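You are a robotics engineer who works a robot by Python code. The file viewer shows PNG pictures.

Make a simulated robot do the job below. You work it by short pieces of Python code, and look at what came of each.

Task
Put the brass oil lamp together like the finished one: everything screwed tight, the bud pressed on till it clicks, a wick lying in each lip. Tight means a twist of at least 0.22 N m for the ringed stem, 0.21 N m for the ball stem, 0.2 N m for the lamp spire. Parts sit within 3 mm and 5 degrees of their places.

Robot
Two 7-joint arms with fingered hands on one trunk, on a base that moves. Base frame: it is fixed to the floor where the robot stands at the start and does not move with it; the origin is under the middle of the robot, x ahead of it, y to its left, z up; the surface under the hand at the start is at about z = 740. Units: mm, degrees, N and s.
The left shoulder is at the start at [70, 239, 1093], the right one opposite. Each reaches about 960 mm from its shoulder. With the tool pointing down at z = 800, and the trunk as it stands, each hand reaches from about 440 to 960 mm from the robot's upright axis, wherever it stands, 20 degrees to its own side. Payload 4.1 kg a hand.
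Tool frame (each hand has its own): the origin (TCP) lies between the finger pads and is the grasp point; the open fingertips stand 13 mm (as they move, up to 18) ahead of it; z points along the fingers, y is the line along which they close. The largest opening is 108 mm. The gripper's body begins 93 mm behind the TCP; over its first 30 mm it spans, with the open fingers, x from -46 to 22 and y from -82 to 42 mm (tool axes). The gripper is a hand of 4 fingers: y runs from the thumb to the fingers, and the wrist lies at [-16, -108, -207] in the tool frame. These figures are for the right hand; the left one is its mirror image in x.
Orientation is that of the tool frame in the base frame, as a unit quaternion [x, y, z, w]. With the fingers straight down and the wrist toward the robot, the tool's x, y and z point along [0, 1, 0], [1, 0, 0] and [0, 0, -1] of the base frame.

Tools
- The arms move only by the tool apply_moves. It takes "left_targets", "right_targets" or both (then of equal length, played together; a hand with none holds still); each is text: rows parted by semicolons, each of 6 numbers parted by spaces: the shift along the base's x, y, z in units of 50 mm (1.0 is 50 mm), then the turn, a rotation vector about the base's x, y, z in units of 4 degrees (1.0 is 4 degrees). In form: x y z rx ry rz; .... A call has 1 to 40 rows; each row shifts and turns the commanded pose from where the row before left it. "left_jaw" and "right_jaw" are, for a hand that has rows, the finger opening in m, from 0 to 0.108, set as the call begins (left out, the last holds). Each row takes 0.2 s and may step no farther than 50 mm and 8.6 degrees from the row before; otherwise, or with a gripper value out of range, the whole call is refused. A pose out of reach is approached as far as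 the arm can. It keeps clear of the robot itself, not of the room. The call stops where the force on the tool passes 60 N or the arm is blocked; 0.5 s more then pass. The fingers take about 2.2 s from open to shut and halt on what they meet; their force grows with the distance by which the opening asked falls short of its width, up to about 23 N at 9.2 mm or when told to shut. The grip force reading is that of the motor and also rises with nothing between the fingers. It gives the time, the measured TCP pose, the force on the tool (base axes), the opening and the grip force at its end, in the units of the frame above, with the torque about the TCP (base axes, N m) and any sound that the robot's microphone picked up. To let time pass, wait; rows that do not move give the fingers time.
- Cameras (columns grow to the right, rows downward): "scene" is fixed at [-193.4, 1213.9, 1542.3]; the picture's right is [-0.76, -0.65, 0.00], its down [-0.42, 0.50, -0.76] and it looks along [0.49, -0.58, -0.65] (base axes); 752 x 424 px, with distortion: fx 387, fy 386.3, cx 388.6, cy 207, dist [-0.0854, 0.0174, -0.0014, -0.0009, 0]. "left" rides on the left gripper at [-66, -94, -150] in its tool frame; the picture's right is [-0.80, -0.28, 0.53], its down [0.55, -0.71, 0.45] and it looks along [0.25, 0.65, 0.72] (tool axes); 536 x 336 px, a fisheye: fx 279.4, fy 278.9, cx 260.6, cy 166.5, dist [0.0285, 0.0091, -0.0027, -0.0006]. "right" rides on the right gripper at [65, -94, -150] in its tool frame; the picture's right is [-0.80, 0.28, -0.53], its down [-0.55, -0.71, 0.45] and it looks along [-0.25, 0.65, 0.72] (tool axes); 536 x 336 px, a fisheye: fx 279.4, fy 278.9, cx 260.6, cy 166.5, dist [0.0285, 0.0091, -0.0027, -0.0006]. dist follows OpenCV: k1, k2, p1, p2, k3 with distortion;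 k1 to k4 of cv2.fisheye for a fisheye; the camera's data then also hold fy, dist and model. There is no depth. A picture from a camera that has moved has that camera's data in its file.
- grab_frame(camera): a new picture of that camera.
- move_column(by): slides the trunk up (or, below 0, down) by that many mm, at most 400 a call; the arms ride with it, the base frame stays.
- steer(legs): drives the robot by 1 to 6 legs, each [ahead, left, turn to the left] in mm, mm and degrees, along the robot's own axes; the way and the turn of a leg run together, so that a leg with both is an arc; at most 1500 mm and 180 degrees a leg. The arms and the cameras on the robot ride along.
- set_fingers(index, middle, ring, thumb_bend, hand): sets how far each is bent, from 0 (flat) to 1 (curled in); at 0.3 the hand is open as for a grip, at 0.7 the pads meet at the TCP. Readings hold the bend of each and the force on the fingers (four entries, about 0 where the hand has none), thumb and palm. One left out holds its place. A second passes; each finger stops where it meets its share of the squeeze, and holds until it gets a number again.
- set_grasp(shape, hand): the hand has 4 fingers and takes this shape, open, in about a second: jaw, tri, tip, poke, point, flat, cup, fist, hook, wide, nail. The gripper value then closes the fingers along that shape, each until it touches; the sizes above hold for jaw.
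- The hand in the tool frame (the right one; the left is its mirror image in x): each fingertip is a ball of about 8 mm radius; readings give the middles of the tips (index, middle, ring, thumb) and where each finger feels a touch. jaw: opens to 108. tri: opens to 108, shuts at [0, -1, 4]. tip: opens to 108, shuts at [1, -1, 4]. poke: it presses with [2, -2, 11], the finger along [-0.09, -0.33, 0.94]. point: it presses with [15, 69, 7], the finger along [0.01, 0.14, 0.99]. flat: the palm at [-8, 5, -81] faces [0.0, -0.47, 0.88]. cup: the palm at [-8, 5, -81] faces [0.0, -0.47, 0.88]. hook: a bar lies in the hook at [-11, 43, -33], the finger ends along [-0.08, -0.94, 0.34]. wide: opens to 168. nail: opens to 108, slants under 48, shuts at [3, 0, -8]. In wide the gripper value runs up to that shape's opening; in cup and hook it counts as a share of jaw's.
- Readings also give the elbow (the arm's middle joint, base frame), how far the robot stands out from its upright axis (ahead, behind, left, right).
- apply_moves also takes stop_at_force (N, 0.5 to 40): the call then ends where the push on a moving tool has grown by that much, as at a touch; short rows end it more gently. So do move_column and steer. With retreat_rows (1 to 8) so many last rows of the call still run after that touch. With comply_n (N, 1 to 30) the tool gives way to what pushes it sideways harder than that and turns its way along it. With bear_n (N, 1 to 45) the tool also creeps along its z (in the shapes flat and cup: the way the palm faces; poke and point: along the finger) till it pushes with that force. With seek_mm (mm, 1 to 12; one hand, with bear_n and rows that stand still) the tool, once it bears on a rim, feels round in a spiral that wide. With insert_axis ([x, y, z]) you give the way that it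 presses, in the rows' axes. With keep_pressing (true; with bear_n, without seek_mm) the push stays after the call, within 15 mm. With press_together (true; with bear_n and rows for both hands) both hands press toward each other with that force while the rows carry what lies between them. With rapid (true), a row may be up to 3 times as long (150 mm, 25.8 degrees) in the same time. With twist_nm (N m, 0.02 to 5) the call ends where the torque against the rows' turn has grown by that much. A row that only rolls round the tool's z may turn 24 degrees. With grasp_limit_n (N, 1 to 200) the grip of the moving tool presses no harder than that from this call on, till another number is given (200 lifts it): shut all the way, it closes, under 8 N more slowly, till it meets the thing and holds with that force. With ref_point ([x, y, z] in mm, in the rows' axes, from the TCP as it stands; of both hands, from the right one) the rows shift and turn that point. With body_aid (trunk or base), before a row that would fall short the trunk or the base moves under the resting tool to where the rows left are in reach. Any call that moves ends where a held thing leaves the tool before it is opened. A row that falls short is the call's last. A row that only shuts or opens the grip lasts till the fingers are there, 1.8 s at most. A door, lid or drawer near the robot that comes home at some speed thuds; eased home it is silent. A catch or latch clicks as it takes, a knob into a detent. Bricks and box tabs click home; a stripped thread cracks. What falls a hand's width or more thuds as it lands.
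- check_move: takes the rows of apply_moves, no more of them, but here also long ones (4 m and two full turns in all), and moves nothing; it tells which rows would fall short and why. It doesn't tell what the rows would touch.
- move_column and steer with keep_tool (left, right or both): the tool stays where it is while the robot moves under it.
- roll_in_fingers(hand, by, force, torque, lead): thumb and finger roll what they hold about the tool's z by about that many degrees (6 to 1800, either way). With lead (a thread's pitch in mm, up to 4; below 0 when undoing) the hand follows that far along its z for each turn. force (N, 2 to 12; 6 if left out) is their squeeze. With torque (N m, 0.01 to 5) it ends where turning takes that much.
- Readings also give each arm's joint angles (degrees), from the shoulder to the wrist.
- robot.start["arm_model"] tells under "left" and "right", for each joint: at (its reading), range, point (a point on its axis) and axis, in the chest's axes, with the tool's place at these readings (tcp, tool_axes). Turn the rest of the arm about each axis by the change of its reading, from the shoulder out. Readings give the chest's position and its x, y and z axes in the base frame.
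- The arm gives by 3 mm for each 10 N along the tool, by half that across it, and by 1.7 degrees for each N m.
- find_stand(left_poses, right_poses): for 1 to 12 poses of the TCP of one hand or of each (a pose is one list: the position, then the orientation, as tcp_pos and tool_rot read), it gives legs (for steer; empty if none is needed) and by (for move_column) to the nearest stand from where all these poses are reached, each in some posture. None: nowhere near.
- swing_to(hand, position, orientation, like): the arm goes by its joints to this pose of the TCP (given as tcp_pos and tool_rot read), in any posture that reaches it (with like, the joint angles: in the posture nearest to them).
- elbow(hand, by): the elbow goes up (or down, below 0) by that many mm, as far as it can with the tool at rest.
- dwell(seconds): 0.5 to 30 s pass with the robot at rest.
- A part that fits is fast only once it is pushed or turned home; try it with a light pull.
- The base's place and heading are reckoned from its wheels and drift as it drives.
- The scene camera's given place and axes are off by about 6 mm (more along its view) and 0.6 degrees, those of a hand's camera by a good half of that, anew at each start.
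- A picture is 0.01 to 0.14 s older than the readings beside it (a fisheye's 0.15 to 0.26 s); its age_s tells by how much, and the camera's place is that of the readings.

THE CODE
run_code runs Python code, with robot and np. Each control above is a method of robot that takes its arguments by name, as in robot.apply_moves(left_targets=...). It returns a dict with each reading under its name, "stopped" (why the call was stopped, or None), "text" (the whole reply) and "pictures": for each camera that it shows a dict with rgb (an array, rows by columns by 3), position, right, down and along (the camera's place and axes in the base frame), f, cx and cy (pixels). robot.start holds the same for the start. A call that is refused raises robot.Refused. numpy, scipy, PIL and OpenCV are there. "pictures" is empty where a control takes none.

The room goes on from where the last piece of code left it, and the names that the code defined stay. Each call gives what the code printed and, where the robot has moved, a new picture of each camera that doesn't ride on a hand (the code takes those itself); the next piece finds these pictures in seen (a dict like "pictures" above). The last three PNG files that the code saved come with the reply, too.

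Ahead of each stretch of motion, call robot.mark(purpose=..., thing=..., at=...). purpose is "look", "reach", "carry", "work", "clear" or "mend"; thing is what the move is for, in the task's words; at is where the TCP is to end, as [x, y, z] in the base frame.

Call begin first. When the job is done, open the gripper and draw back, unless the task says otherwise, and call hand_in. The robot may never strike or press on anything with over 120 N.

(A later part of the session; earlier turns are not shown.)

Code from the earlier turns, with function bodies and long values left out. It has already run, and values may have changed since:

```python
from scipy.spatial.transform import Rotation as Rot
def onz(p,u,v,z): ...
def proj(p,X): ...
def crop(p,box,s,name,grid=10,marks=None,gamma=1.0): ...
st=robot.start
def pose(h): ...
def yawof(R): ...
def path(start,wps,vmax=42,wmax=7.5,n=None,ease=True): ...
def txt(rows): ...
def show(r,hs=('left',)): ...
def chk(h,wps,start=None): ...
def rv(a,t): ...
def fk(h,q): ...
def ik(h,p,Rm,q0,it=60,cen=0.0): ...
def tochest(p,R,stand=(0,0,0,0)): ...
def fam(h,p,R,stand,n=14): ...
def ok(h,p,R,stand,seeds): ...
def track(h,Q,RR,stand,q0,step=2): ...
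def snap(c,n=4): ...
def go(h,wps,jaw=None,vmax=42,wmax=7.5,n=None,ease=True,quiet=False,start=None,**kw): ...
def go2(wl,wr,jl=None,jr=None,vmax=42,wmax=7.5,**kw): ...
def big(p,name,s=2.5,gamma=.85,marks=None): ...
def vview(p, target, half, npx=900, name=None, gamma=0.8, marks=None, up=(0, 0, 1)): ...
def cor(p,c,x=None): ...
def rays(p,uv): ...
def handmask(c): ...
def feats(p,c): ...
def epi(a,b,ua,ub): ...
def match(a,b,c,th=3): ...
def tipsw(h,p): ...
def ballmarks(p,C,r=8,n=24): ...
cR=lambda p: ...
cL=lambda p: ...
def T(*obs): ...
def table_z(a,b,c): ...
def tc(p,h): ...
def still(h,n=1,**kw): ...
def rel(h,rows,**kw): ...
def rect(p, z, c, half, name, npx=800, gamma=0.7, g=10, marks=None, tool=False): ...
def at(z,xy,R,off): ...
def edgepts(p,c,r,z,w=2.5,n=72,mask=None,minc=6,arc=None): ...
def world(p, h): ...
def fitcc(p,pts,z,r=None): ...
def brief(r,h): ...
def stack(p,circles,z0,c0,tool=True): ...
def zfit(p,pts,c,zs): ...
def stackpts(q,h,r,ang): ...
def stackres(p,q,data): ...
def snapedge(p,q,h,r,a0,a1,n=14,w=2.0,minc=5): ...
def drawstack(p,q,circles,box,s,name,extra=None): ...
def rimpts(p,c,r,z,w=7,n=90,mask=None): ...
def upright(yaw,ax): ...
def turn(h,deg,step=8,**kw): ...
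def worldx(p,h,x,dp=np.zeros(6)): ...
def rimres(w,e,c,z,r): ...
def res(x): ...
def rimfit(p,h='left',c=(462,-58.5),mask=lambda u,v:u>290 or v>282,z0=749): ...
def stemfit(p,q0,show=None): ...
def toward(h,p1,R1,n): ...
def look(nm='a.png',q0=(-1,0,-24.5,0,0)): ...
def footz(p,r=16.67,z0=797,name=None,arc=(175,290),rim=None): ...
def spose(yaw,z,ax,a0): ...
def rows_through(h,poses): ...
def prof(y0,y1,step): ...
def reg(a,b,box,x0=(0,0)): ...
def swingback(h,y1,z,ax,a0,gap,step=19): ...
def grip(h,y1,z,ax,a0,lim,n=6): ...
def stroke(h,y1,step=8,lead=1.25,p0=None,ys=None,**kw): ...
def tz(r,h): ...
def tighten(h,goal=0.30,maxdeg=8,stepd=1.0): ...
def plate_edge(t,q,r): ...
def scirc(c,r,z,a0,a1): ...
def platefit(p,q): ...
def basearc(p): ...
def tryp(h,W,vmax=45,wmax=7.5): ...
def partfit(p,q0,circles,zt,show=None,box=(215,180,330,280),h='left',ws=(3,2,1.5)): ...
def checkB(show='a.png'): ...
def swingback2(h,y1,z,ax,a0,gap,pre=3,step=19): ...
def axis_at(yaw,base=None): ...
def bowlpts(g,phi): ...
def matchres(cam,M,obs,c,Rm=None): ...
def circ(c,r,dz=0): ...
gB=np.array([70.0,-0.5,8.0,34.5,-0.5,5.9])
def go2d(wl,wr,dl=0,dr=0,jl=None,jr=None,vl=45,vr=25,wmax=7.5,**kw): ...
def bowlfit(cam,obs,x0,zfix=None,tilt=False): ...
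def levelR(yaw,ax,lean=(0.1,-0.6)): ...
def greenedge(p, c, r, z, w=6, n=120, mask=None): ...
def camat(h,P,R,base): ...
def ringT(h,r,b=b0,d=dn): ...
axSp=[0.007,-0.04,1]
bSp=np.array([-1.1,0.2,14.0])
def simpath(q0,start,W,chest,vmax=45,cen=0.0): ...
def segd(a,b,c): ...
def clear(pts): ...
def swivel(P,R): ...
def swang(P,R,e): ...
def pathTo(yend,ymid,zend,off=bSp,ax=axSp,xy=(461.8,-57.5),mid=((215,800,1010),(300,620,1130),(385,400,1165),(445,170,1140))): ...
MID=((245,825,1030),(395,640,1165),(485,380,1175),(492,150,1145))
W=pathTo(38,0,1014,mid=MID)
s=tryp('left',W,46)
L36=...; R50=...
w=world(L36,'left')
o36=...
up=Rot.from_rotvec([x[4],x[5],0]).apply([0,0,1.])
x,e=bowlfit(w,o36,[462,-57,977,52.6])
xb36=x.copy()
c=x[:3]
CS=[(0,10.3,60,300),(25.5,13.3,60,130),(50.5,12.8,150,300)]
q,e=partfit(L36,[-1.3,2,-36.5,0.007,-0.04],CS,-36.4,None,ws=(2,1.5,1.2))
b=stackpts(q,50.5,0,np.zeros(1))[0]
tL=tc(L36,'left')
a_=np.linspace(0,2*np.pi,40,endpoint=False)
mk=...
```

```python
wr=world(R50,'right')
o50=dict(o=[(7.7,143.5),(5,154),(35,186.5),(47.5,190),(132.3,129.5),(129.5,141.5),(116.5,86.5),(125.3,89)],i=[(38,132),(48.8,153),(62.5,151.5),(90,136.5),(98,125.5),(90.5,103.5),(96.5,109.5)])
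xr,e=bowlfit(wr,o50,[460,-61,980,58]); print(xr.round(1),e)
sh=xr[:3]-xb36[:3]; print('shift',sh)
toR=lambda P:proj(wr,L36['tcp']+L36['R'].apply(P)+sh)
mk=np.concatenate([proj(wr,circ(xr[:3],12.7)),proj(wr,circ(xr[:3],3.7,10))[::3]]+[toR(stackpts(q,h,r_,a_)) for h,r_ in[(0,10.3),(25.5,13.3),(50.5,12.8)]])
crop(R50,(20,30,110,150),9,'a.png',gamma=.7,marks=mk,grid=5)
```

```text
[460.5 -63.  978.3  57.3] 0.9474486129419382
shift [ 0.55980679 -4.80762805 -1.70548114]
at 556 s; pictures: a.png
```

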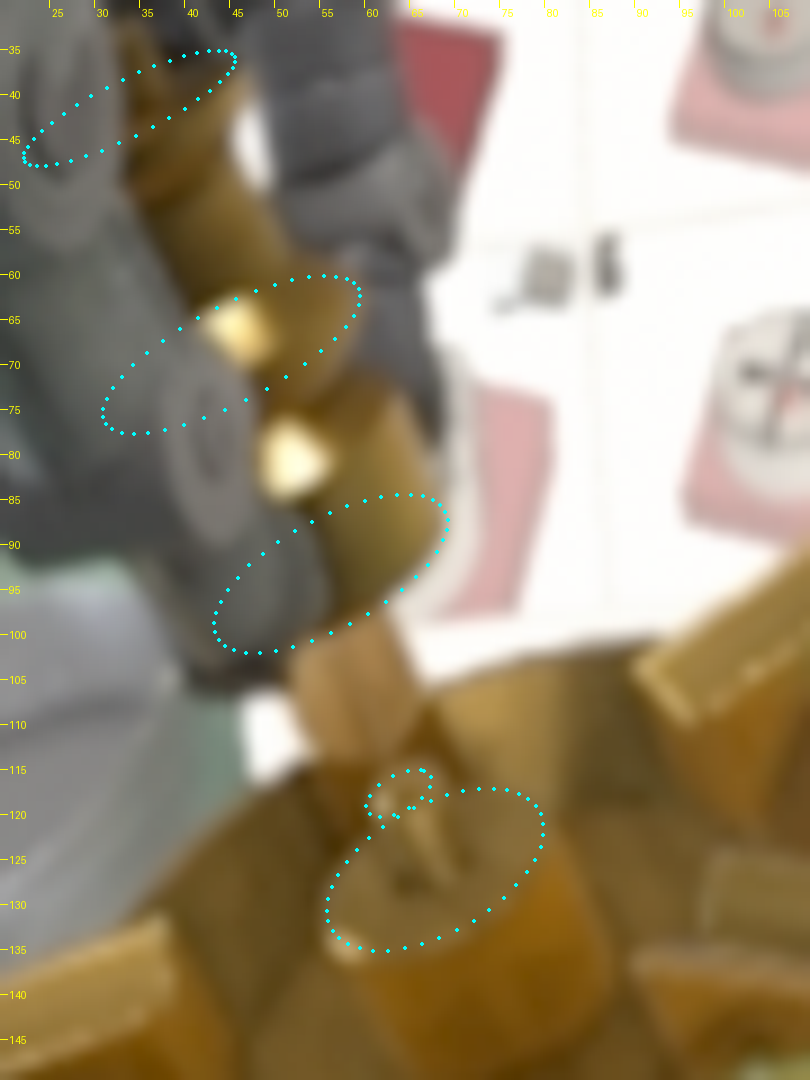

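```python
axSp=[-0.012,-0.046,1]; bSp=np.array([-2.1,-0.5,14.1])
R1=upright(38,axSp); P1=np.array([461.0,-58.1,994.])-R1.apply(bSp); print(P1)
r=go('left',[(P1,R1)],vmax=8,quiet=True); brief(r,'left')
L37=snap('left',10); w=world(L37,'left')
q,e=partfit(L37,q,CS,-36.4,None,ws=(2,1.5,1.2)); b=stackpts(q,50.5,0,np.zeros(1))[0]; print(q.round(3),e,b.round(1),(L37['tcp']+L37['R'].apply(b)).round(1))
M=bowlpts(gB,xb36[3]); mk=np.concatenate([proj(w,xb36[:3]+v) for v in M.values()])
crop(L37,(200,130,400,330),5.5,'a.png',gamma=.7,marks=mk)
```

```text
[ 459.69394712  -56.67030413 1008.13223958]
t 558.0 [461.9, -57.4, 1006.0] yaw 38.1 F [-0.4, 0.2, -1.7] mean None T [0.0, -0.02, 0.01] gap 15.8 grip 15.6 touch [[-7.4, 9.8, 2.4], [7.2, 7.6, 3.6], None, [-1.3, -12.2, 3.1]]  []
[-1.1220e+00  2.0670e+00 -3.6379e+01 -1.3000e-02 -4.8000e-02] 0.21 [-1.8 -0.3 14.1] [463.1 -58.5 991.9]
at 558 s; pictures: scene, a.png
```

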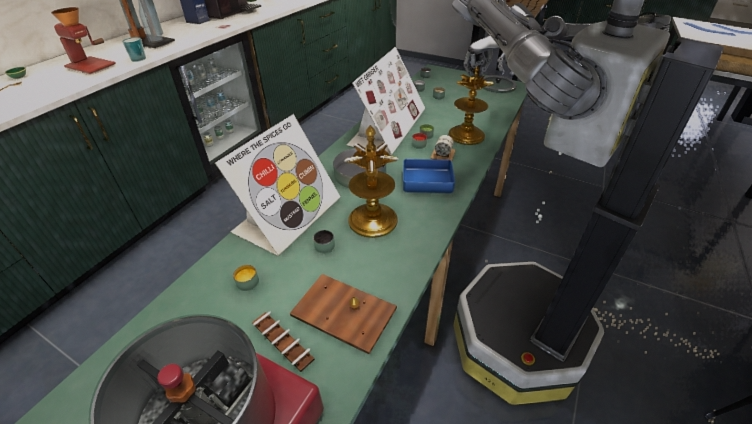

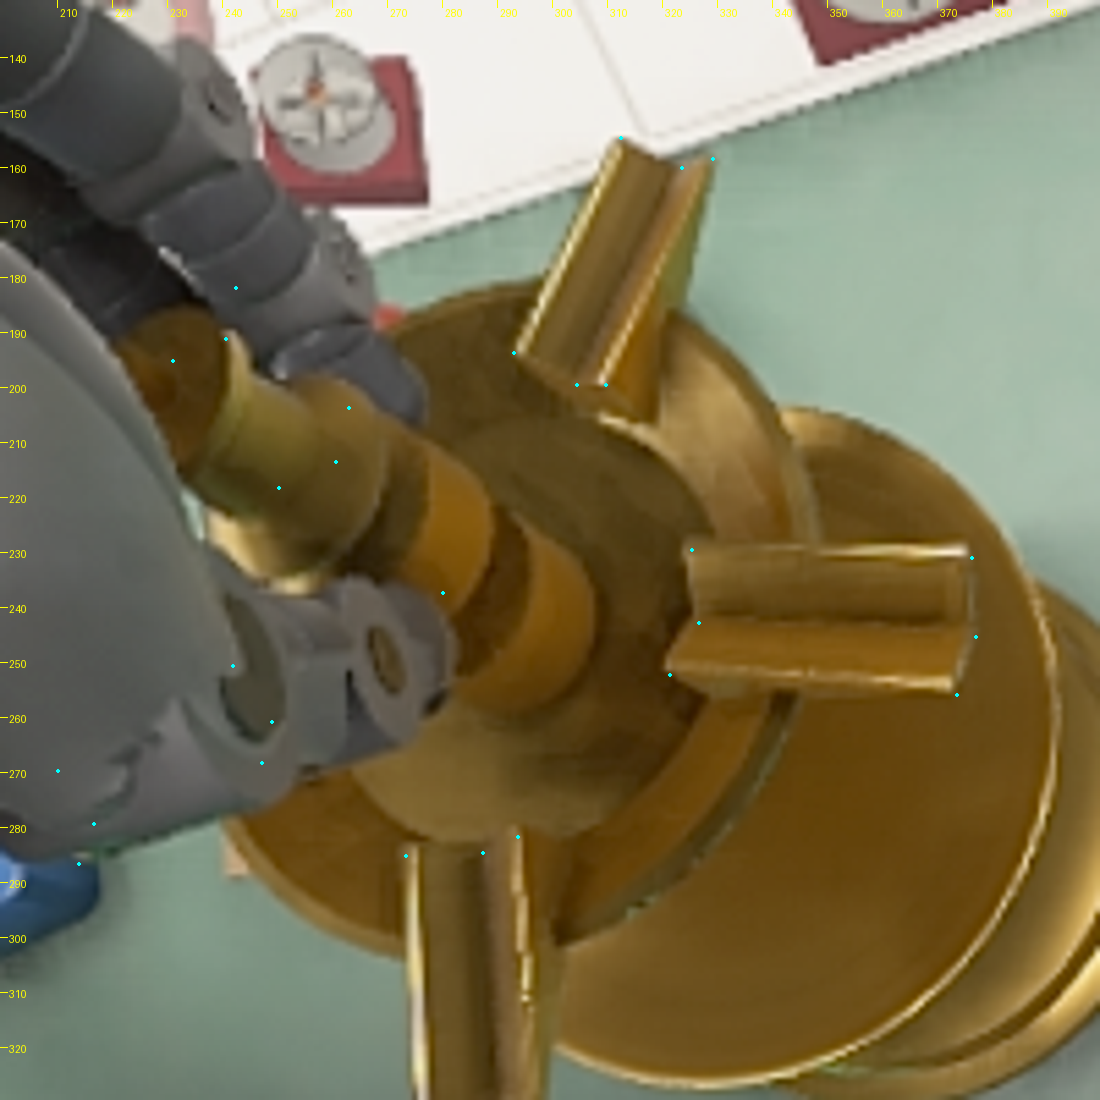

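```python
o37=dict(o=[(312.7,155),(329.5,159),(375.5,229.8),(373,254.5)],i=[(294,193.5),(309.7,199),(324.5,229),(321,250.8),(274.5,284),(293.5,281.5)])
x,e=bowlfit(w,o37,xb36); print(x.round(1),e); xb37=x.copy()
bw=L37['tcp']+L37['R'].apply(b); print('offset',(x[:3]+[1.1,0.1,10]-bw).round(1))
R51=snap('right',10); wr=world(R51,'right')
o51=None
a=np.concatenate([R50['rgb'][80:170,30:110],R51['rgb'][80:170,30:110]],1).astype(float)
vview(wr,[461,-63,990],30,800,'a.png',gamma=.6)
```

```text
[460.9 -57.1 977.8  58.2] 0.35998320775916426
offset [-1.1  1.5 -4.2]
at 558 s; pictures: a.png
```

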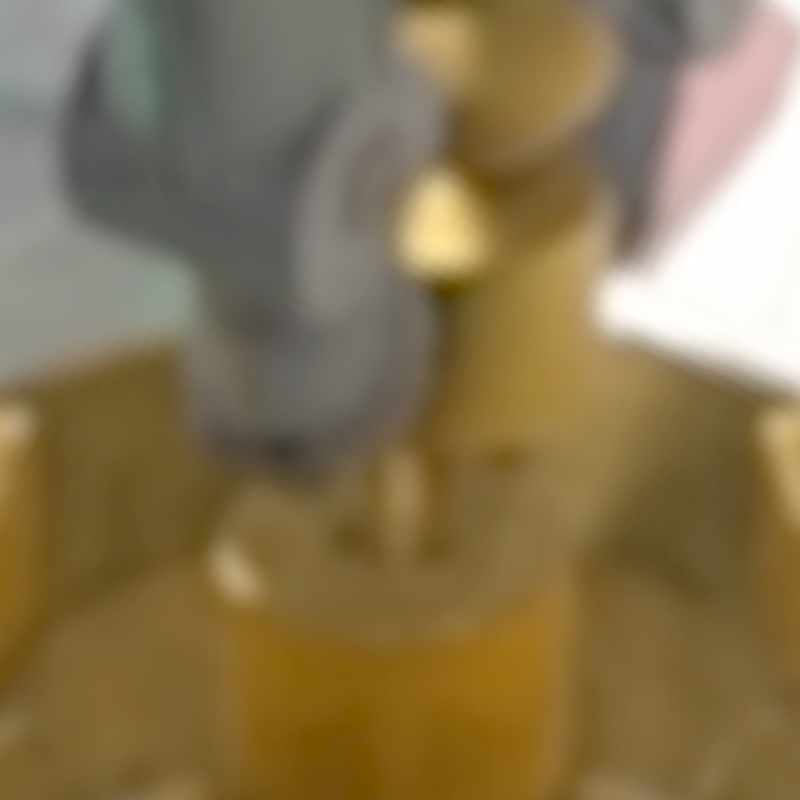

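```python
r=rel('left',[(-0.8,0.8,-0.5),(-0.8,0.8,-1),(0,0,-1.5),(0,0,-1.5),(0,0,-1.5),(0,0,-1.5),(0,0,-1.5),(0,0,-1.5),(0,0,-1.5),(0,0,-1)],stop_at_force=3); brief(r,'left')
L38=snap('left',10); R52=snap('right',10)
print((L38['tcp']+L38['R'].apply(b)).round(1))
vview(world(R52,'right'),[461,-63,990],30,800,'a.png',gamma=.6); crop(L38,(215,175,325,275),9,'b.png',gamma=.6,grid=5)
```

```text
t 560.2 [460.0, -56.1, 996.8] yaw 38.0 F [2.0, 0.9, -1.4] mean None T [0.01, -0.04, -0.04] gap 15.8 grip 15.9 touch [[-8.3, 10.4, 4.2], [6.2, 7.3, 3.9], None, [-1.5, -12.4, 2.1]] stopped in row 9 (left hand): the force on the tool changed by as much as was asked; the commanded pose now lies on the row's line, as far along as the tool got []
[461.1 -57.1 982.7]
at 560 s; pictures: scene, a.png, b.png
```

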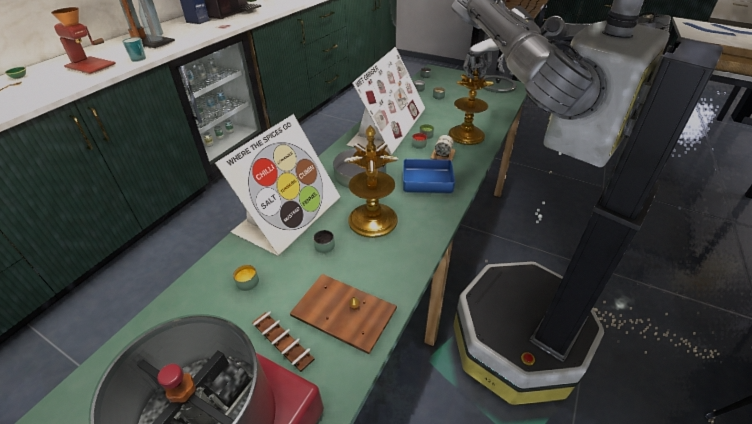

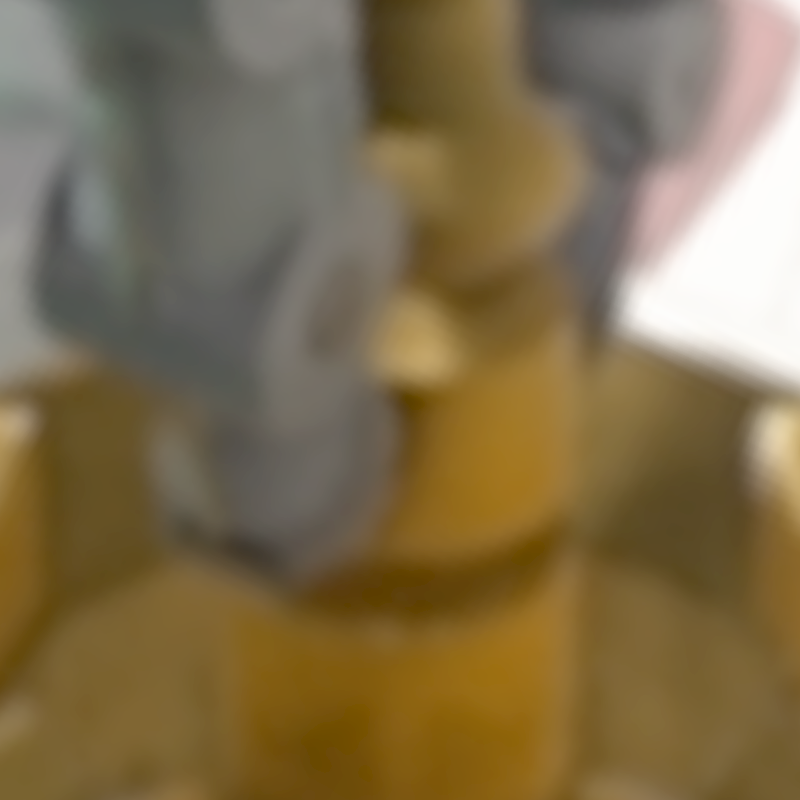

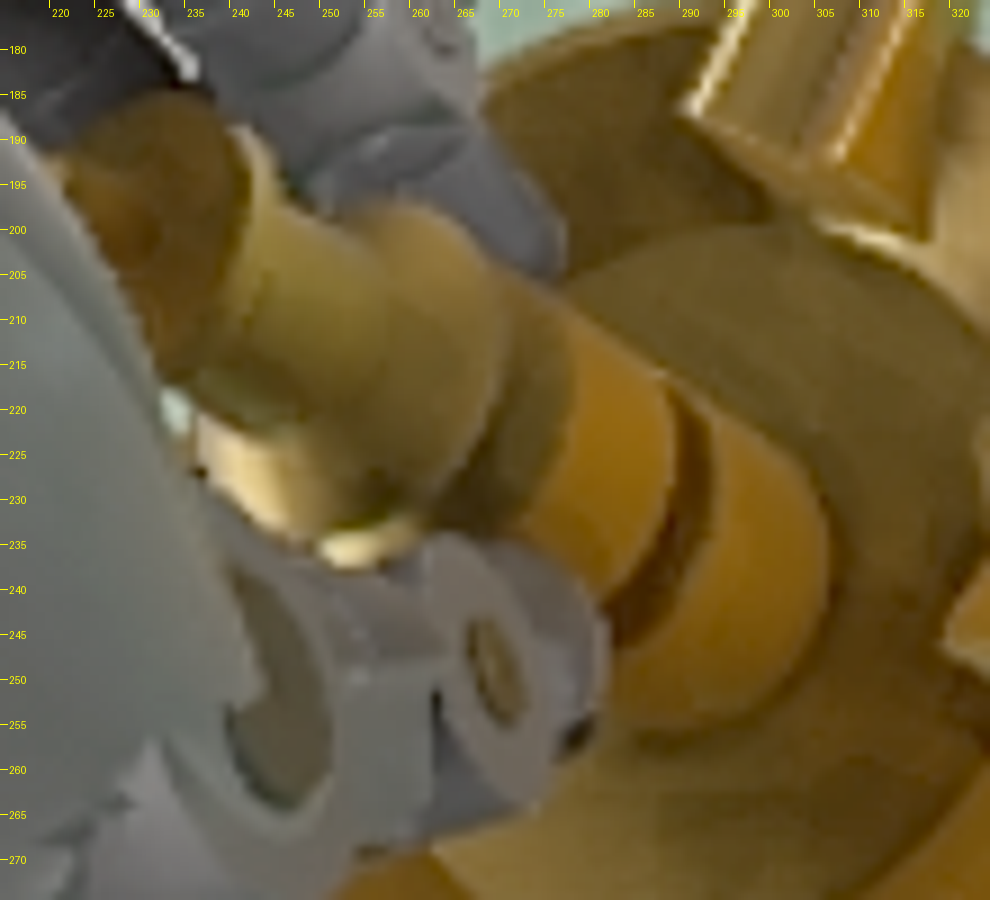

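```python
robot.mark(purpose='work',thing='lamp spire',at=[461,-57,991])
rows=[np.r_[0,0,0,0,0,d] for d in np.diff(np.r_[38,prof(38,-140,8)])]
s=robot.check_move(left_targets=txt(rows))['text'].split('\n')[0]; print(s)
if 'every' in s:
    r=rel('left',[(0.3,0.1,-0.7),(0,0,-0.5)]); brief(r,'left')
    r=stroke('left',-140,twist_nm=0.13); totS=38-yawof(pose('left')[1])
    R53=snap('right',10); vview(world(R53,'right'),[461,-63,1000],45,800,'a.png',gamma=.6)
    L39=snap('left',8); crop(L39,(215,175,325,275),9,'b.png',gamma=.6,grid=5)
```

```text
every row is in reach
t 561.1 [460.1, -56.3, 996.5] yaw 38.0 F [0.2, 3.1, 0.4] mean None T [0.02, -0.02, 0.01] gap 16.3 grip 15.8 touch [[-7.9, 9.7, 4.1], [6.6, 6.7, 4.4], None, [-1.3, -12.0, 1.4]]  []
t 566.6 [463.6, -60.6, 997.9] yaw -140.0 F [3.4, -7.6, -2.7] mean None T [-0.01, 0.0, 0.05] gap 15.4 grip 15.7 touch [[-7.9, 9.9, 4.2], [6.1, 7.1, 3.1], None, [-0.6, -12.3, 2.2]]  []
   q [92.3, 7.3, -69.7, 66.4, 124.1, -74.3, -68.1] [399.1, 315.5, 1225.7] axis torque 0.054
at 567 s; pictures: scene, a.png, b.png
```

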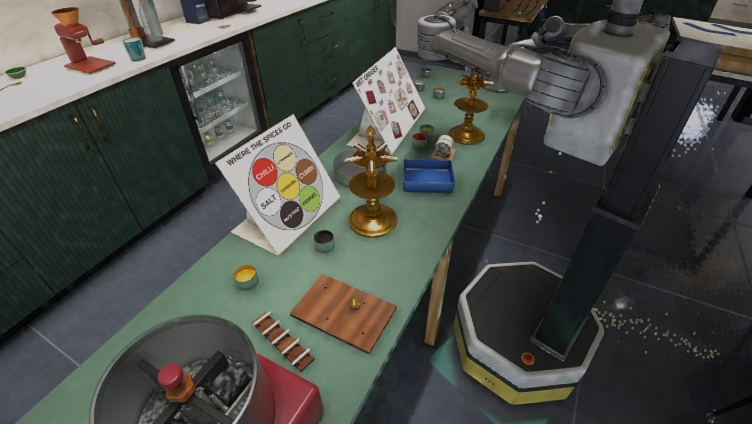

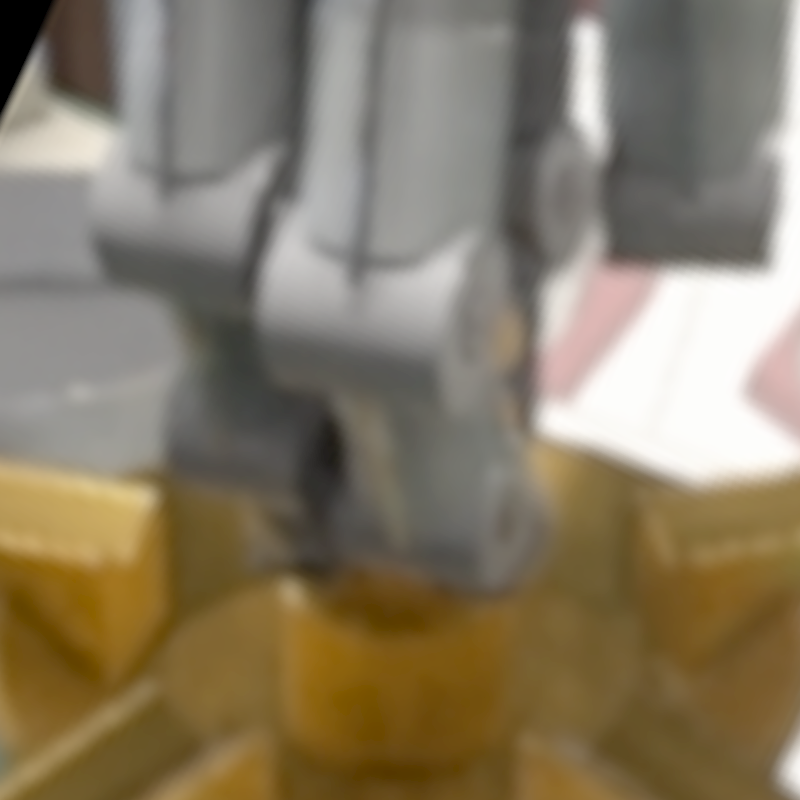

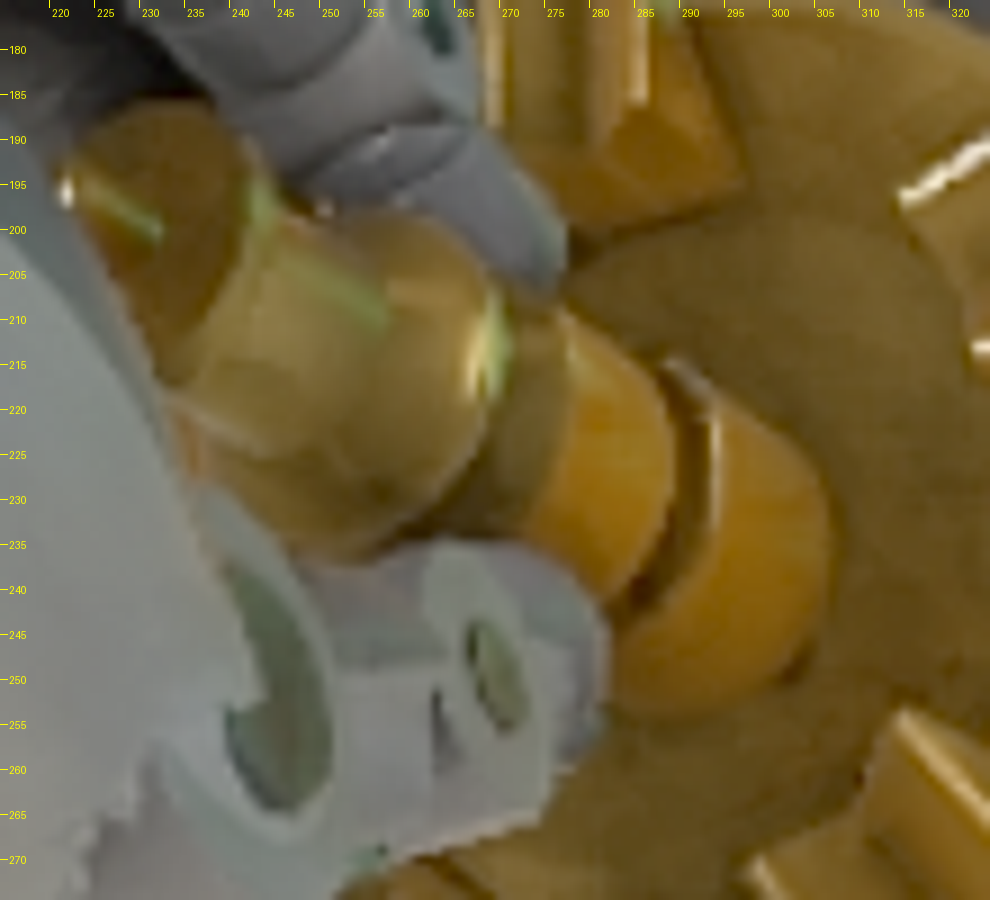

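```python
def axis_at(yaw,base=None):
    k=np.clip((-yaw-20)/125,0,1); k2=np.clip((40-yaw)/180,0,1)
    return np.array([461.6+1.8*k,-57.2-2.2*k2])
axS2=[0.0,-0.046,1]; aS2=(-1.3,0.5,0); zS=997.4
robot.mark(purpose='work',thing='lamp spire',at=[461,-57,993])
for i in range(3):
    zS-=0.62
    swingback2('left',40,zS,axS2,aS2,0.036,pre=3)
    grip('left',40,zS,axS2,aS2,13,n=5)
    r=stroke('left',-140,twist_nm=0.12); totS+=40-yawof(pose('left')[1])
    print('total',totS)
    if r['stopped'] or np.linalg.norm(r['left_contact_force'])>12: break
L40=snap('left',8); crop(L40,(215,175,325,275),9,'b.png',gamma=.6,grid=5)
```

```text
t 571.9 [461.4, -55.1, 996.1] yaw 40.5 F [0.2, 0.7, 0.4] mean None T [0.01, -0.02, 0.0] gap 37.4 grip 0.1 touch None  []
t 574.2 [461.8, -57.2, 996.4] yaw 40.2 F [-1.7, 1.8, 0.4] mean [-1.48, 1.63, 0.03] T [-0.02, 0.03, 0.02] gap 16.4 grip 13.2 touch [[-9.0, 8.6, 4.0], [6.0, 7.0, 4.0], None, [-1.9, -13.1, 2.5]]  []
t 579.7 [463.5, -60.0, 995.7] yaw -140.2 F [0.8, -6.7, 0.0] mean None T [0.0, -0.02, 0.03] gap 15.7 grip 13.0 touch [[-8.7, 9.2, 3.5], [7.3, 6.8, 3.5], None, [0.1, -11.7, 3.1]]  []
   q [93.5, 6.9, -71.0, 64.7, 126.4, -74.9, -69.2] [398.2, 307.0, 1230.4] axis torque 0.029
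total 358.18116971210145
t 585.3 [462.2, -53.5, 994.5] yaw 40.0 F [-0.1, -0.5, -0.7] mean None T [-0.02, 0.01, -0.01] gap 36.0 grip 0.0 touch None  []
t 586.8 [461.0, -57.4, 996.0] yaw 40.0 F [0.3, 1.2, -0.2] mean [0.31, 0.86, 0.43] T [0.02, 0.01, -0.01] gap 15.1 grip 9.0 touch [[-7.6, 8.8, 5.7], [6.2, 7.6, 4.2], None, [0.4, -12.9, 2.4]]  []
t 592.3 [461.7, -59.2, 995.4] yaw -140.2 F [-1.6, -1.2, 0.0] mean None T [-0.01, 0.02, 0.03] gap 14.1 grip 12.6 touch [[-5.6, 10.5, 5.3], [6.0, 9.7, 3.9], None, [0.4, -11.6, 3.5]]  []
   q [93.2, 6.7, -70.7, 65.0, 125.0, -74.9, -68.5] [396.3, 307.7, 1229.9] axis torque 0.032
total 538.3403938442278
t 597.4 [461.0, -56.4, 997.4] yaw 40.2 F [0.3, 0.4, 0.0] mean None T [0.0, 0.03, 0.01] gap 37.3 grip 0.0 touch None  []
t 599.7 [460.2, -54.0, 995.5] yaw 40.2 F [-0.3, 2.2, 0.2] mean [-0.38, 1.41, 0.14] T [0.01, 0.01, 0.01] gap 15.8 grip 11.1 touch [[-9.5, 9.5, 4.3], [5.2, 6.3, 2.2], None, [0.4, -13.0, 2.8]]  []
t 605.5 [465.1, -64.9, 995.5] yaw -140.2 F [-0.6, 3.0, 0.3] mean None T [0.03, -0.01, 0.04] gap 14.9 grip 13.4 touch [[-9.2, 9.3, 3.2], [3.8, 5.6, 1.9], None, [-0.7, -12.0, 2.9]]  []
   q [93.2, 5.7, -70.1, 62.7, 125.6, -75.7, -69.7] [395.1, 299.4, 1229.5] axis torque 0.042
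total 718.5552579640087
at 606 s; pictures: scene, b.png
```

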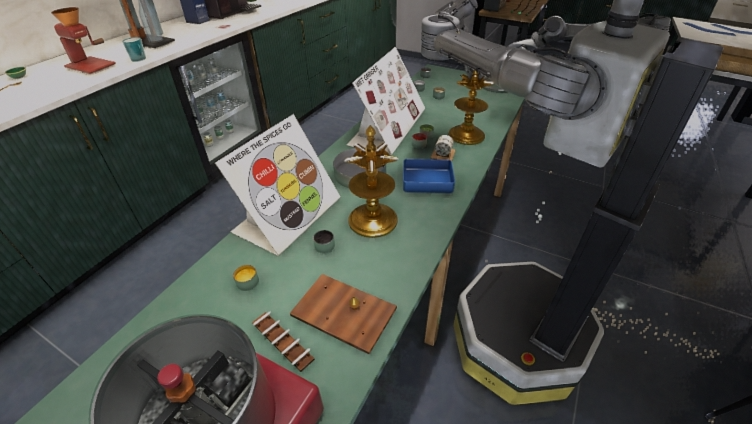

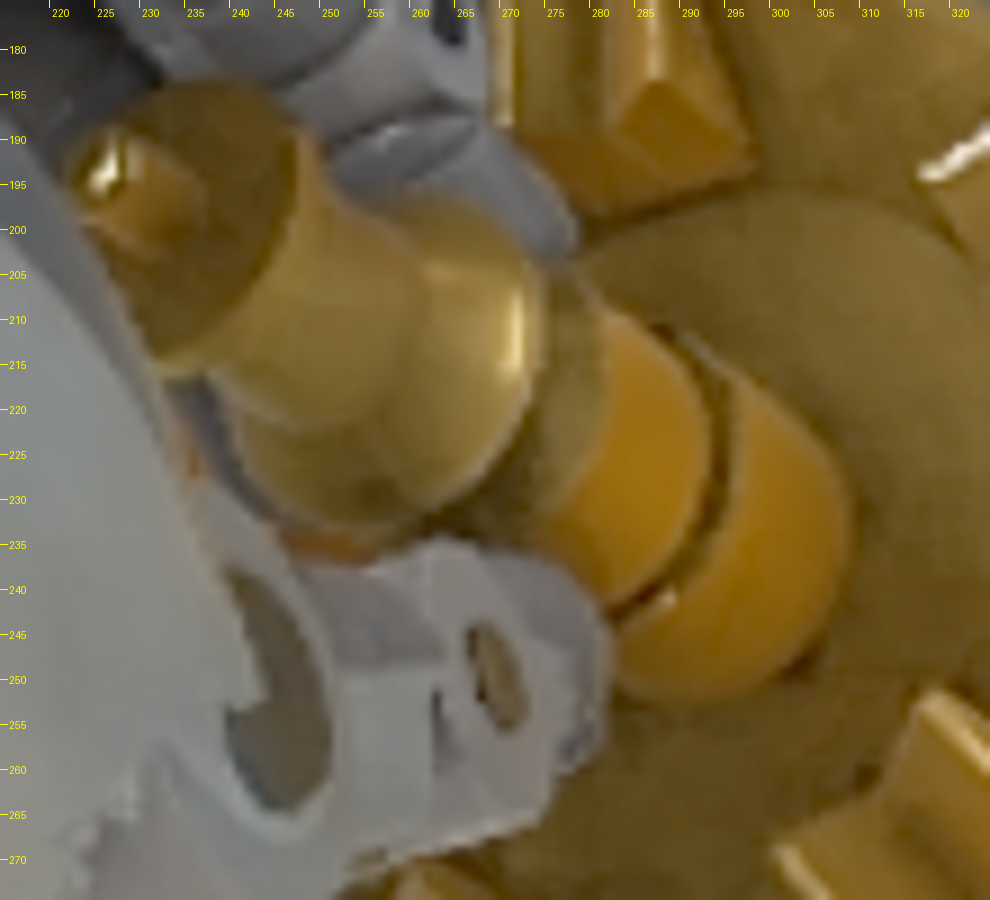

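```python
zS-=0.8
for i in range(3):
    zS-=0.62
    swingback2('left',40,zS,axS2,aS2,0.036,pre=3)
    grip('left',40,zS,axS2,aS2,13,n=5)
    r=stroke('left',-140,twist_nm=0.12); totS+=40-yawof(pose('left')[1])
    print('total',totS)
    if r['stopped'] or np.linalg.norm(r['left_contact_force'])>12: break
L41=snap('left',8); crop(L41,(215,175,325,275),9,'b.png',gamma=.6,grid=5)
```

```text
t 610.8 [458.5, -55.8, 996.0] yaw 39.8 F [0.2, -0.5, -0.4] mean None T [0.0, 0.04, 0.03] gap 35.7 grip 0.1 touch None  []
t 612.3 [461.3, -58.0, 993.4] yaw 39.8 F [-0.4, 2.1, -0.1] mean [0.2, 1.07, 0.38] T [0.03, 0.0, 0.01] gap 16.2 grip 8.6 touch [[-8.2, 9.4, 5.5], [6.0, 8.0, 4.1], None, [-0.2, -12.8, 2.6]]  []
t 617.8 [462.6, -60.2, 992.6] yaw -140.1 F [2.1, -8.2, 0.8] mean None T [-0.02, 0.03, -0.01] gap 17.0 grip 13.7 touch [[-8.0, 10.5, 4.9], [5.7, 8.3, 3.9], None, [-1.5, -12.4, 2.3]]  []
   q [115.2, 2.2, -134.2, 57.8, 18.6, 65.9, 62.6] [364.4, 254.0, 1331.2] axis torque -0.002
total 898.6085697546407
t 623.0 [461.9, -54.6, 994.9] yaw 40.2 F [-0.5, 0.0, 1.1] mean None T [0.01, 0.02, 0.01] gap 38.0 grip 0.0 touch None  []
t 624.5 [460.3, -56.5, 993.0] yaw 40.2 F [1.6, 2.2, 0.5] mean [1.41, 1.03, 0.24] T [-0.03, -0.02, 0.0] gap 15.8 grip 12.7 touch [[-9.5, 10.2, 5.1], [6.4, 7.6, 4.0], None, [-1.3, -12.5, 3.1]]  []
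t 630.0 [463.7, -61.2, 993.6] yaw -139.8 F [-0.8, -5.3, -0.4] mean None T [-0.03, 0.05, 0.04] gap 13.9 grip 13.2 touch [[-8.8, 10.0, 5.0], [5.7, 6.2, 4.7], None, [-0.8, -11.8, 3.0]]  []
   q [115.8, 1.8, -135.2, 57.8, 20.5, 66.1, 61.8] [363.1, 248.7, 1327.4] axis torque 0.037
total 1078.4123359247135
t 635.1 [459.5, -55.5, 992.4] yaw 39.6 F [-0.5, 0.6, 0.2] mean None T [0.0, 0.0, 0.01] gap 36.8 grip 0.1 touch None  []
t 637.2 [460.7, -56.2, 991.8] yaw 39.9 F [0.2, 1.8, 0.0] mean [0.48, 1.41, -0.03] T [-0.04, 0.0, -0.02] gap 16.3 grip 8.9 touch [[-9.2, 8.5, 4.2], [7.0, 6.1, 2.5], None, [0.3, -12.8, 3.0]]  []
t 642.7 [464.4, -62.8, 992.7] yaw -140.3 F [-1.6, -4.4, 0.8] mean None T [-0.03, 0.01, 0.01] gap 16.0 grip 12.6 touch [[-8.9, 9.8, 4.5], [8.0, 6.1, 3.8], None, [0.1, -11.8, 3.0]]  []
   q [93.2, 6.2, -70.4, 63.6, 125.7, -75.8, -69.3] [398.4, 304.3, 1227.6] axis torque -0.000
total 1258.7187474974007
at 643 s; pictures: scene, b.png
```

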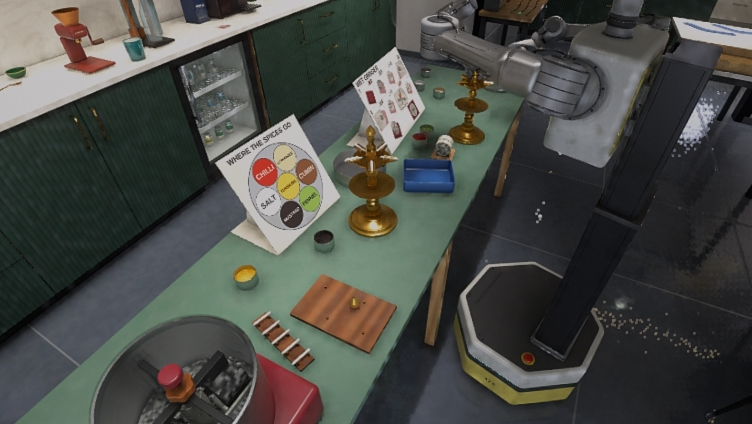

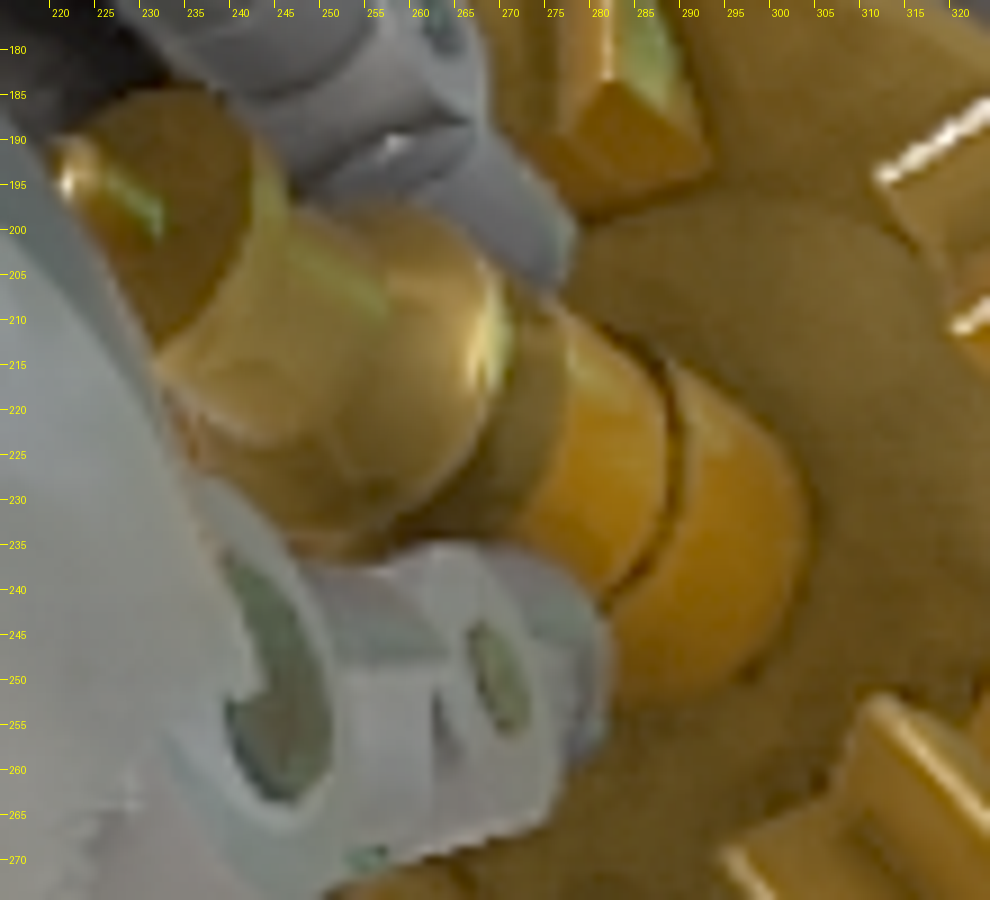

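```python
for i in range(2):
    zS=max(zS-0.55,992.0)
    swingback2('left',40,zS,axS2,aS2,0.036,pre=3)
    grip('left',40,zS,axS2,aS2,15,n=5)
    r=stroke('left',-140,step=6,twist_nm=0.11); totS+=40-yawof(pose('left')[1])
    print('total',totS)
    if r['stopped'] or np.linalg.norm(r['left_contact_force'])>12 or tz(r,'left')>0.09: break
L42=snap('left',8); crop(L42,(215,175,325,275),9,'b.png',gamma=.6,grid=5)
R54=snap('right',10); crop(R54,(0,30,170,200),5,'a.png',gamma=.7)
```

```text
t 648.9 [461.5, -54.9, 992.9] yaw 40.3 F [0.0, 0.9, 0.1] mean None T [0.01, -0.01, -0.01] gap 35.4 grip 0.1 touch None  []
t 650.5 [460.4, -56.6, 991.5] yaw 40.3 F [-1.5, -0.4, 0.6] mean [-0.4, 0.07, 0.11] T [-0.01, -0.03, 0.03] gap 15.5 grip 11.3 touch [[-8.2, 10.7, 4.2], [6.4, 8.6, 3.5], None, [-0.6, -10.7, 3.3]]  []
t 657.7 [464.6, -62.2, 991.1] yaw -139.7 F [0.1, -5.8, 0.5] mean None T [-0.06, -0.06, 0.08] gap 13.6 grip 14.9 touch [[-10.1, 10.8, 4.3], [5.9, 6.5, 4.3], None, [-1.3, -10.6, 2.9]]  []
   q [92.6, 6.7, -70.4, 65.2, 124.3, -74.6, -68.3] [397.2, 306.5, 1226.8] axis torque 0.073
total 1438.4201780431583
t 662.9 [458.4, -56.8, 989.9] yaw 39.8 F [-0.6, 1.1, -0.1] mean None T [0.0, 0.04, 0.02] gap 35.2 grip 0.0 touch None  []
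t 664.3 [460.5, -54.9, 992.9] yaw 39.6 F [0.8, 0.7, 0.5] mean [0.08, 0.4, 0.27] T [0.03, 0.0, 0.0] gap 17.2 grip 10.0 touch [None, [6.2, 6.3, 4.3], None, None]  []
t 667.1 [463.1, -55.9, 992.7] yaw -8.4 F [-0.9, 1.9, 0.4] mean None T [-0.01, 0.01, 0.09] gap 15.4 grip 14.8 touch [[-8.3, 10.2, 4.0], [5.7, 6.3, 3.6], None, [-0.1, -13.0, 3.4]] stopped in row 10 (left hand): the torque grew by the amount asked; the commanded pose is now the measured one []
   q [107.3, 9.7, -96.4, 104.3, 58.7, -76.3, 118.2] [386.1, 301.6, 1315.7] axis torque 0.095
total 1486.8628415398728
at 667 s; pictures: scene, b.png, a.png
```

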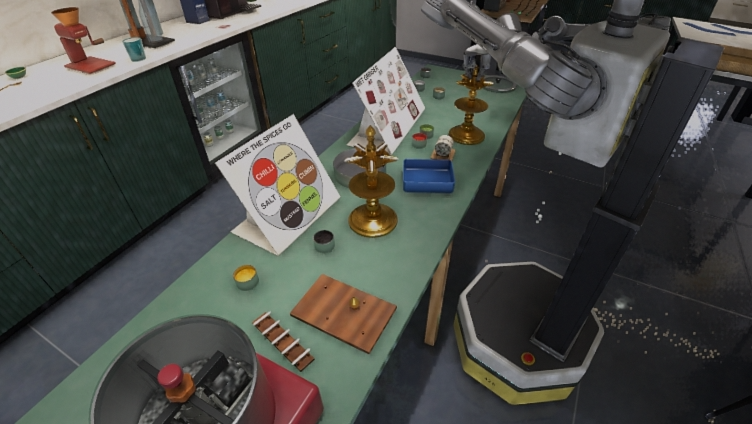

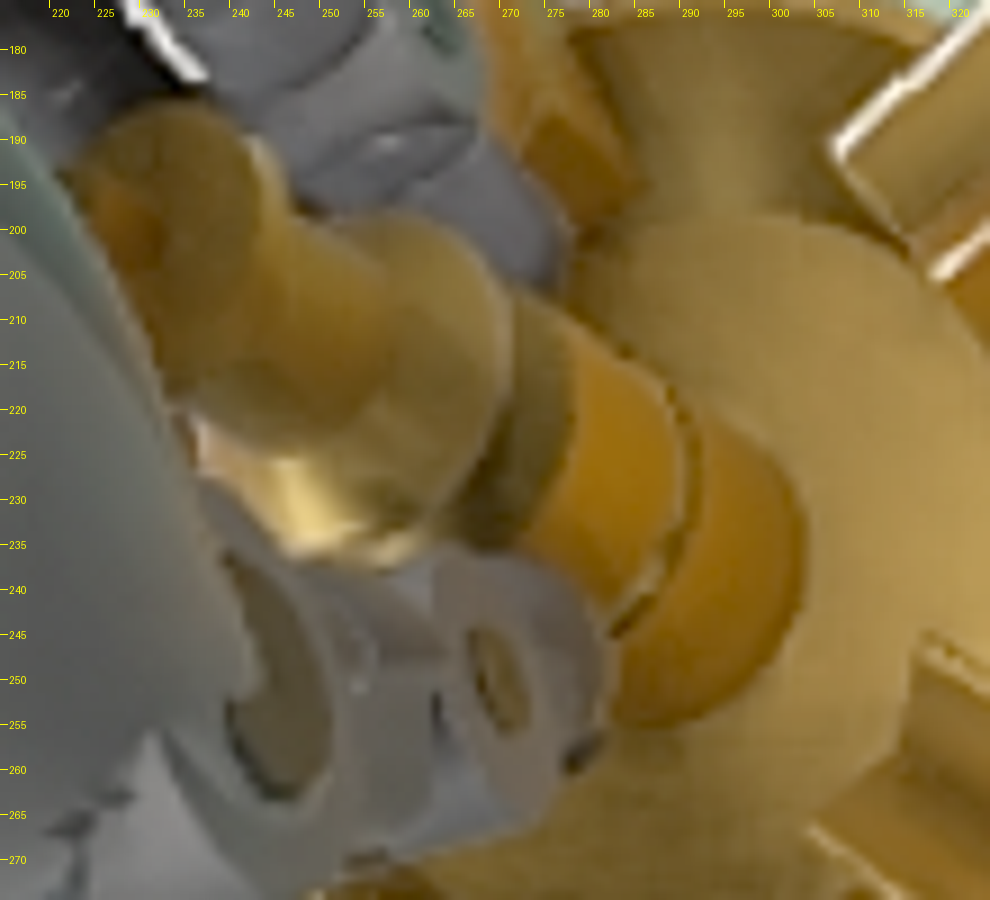

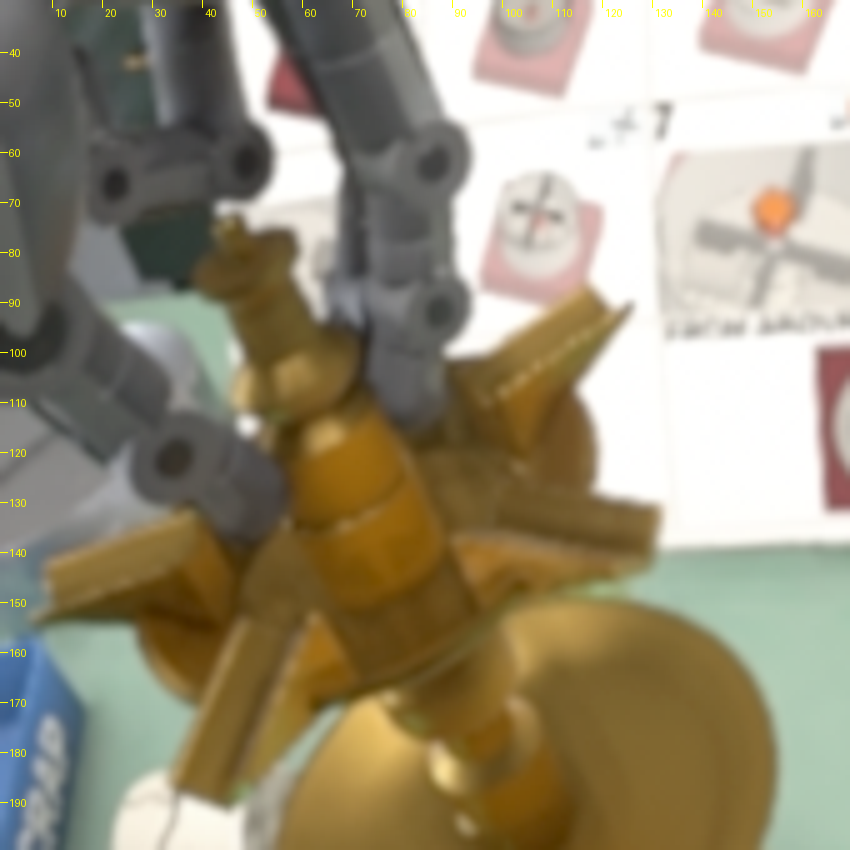

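```python
r=still('left',4,left_jaw=0.0,grasp_limit_n=200); brief(r,'left')
hist=tighten('left',goal=0.27,maxdeg=25,stepd=2.5)
brief(st,'left'); print(st['left_finger forces'],st['left_fingertips'])
R55=snap('right',10); crop(R55,(0,30,170,200),5,'a.png',gamma=.7)
```

```text
t 668.4 [463.0, -55.7, 993.0] yaw -8.4 F [-2.6, 1.9, 0.9] mean [-1.97, 1.61, 0.66] T [-0.01, -0.02, 0.12] gap 12.2 grip 23.1 touch [[-8.8, 9.8, 3.4], [5.7, 6.0, 5.5], None, [-0.5, -13.0, 3.0]]  []
2.5 yaw -10.9 Tz 0.147 [-2.4, 1.6, 0.4] [0.0, -0.01, 0.14] None []
5.0 yaw -12.9 Tz 0.214 [-0.5, 1.8, 0.4] [0.05, -0.04, 0.21] None []
7.5 yaw -15.5 Tz 0.199 [1.6, 1.7, 0.2] [0.04, -0.02, 0.2] None []
10.0 yaw -18.1 Tz 0.184 [-1.6, 0.5, 0.0] [0.03, 0.0, 0.18] None []
12.5 yaw -20.5 Tz 0.188 [0.0, -1.0, 3.0] [-0.03, -0.04, 0.19] None []
15.0 yaw -22.9 Tz 0.260 [-0.3, -0.5, 3.4] [0.0, -0.06, 0.26] None []
17.5 yaw -25.6 Tz 0.246 [-1.2, 1.1, 3.7] [0.04, -0.03, 0.24] None []
20.0 yaw -28.3 Tz 0.222 [1.3, 1.9, 4.0] [0.02, -0.07, 0.22] None []
22.5 yaw -30.5 Tz 0.167 [1.2, 3.5, 4.2] [0.04, -0.03, 0.16] None []
25.0 yaw -33.1 Tz 0.166 [0.7, 2.5, 3.2] [0.0, 0.02, 0.16] None []
t 677.4 [464.8, -55.8, 993.1] yaw -33.1 F [0.7, 2.5, 3.2] mean None T [0.0, 0.02, 0.16] gap 12.5 grip 23.4 touch [[-6.3, 11.9, 4.2], [5.4, 4.9, 5.1], None, [-1.1, -13.4, 3.4]]  []
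[14.6, 8.8, 0.0, 0.0, 19.6, 0.0] [[-8.7, 16.3, 3.8], [9.9, 8.7, 3.8], [27.2, -4.7, -71.7], [0.0, -18.1, 3.0]]
at 677 s; pictures: scene, a.png
```

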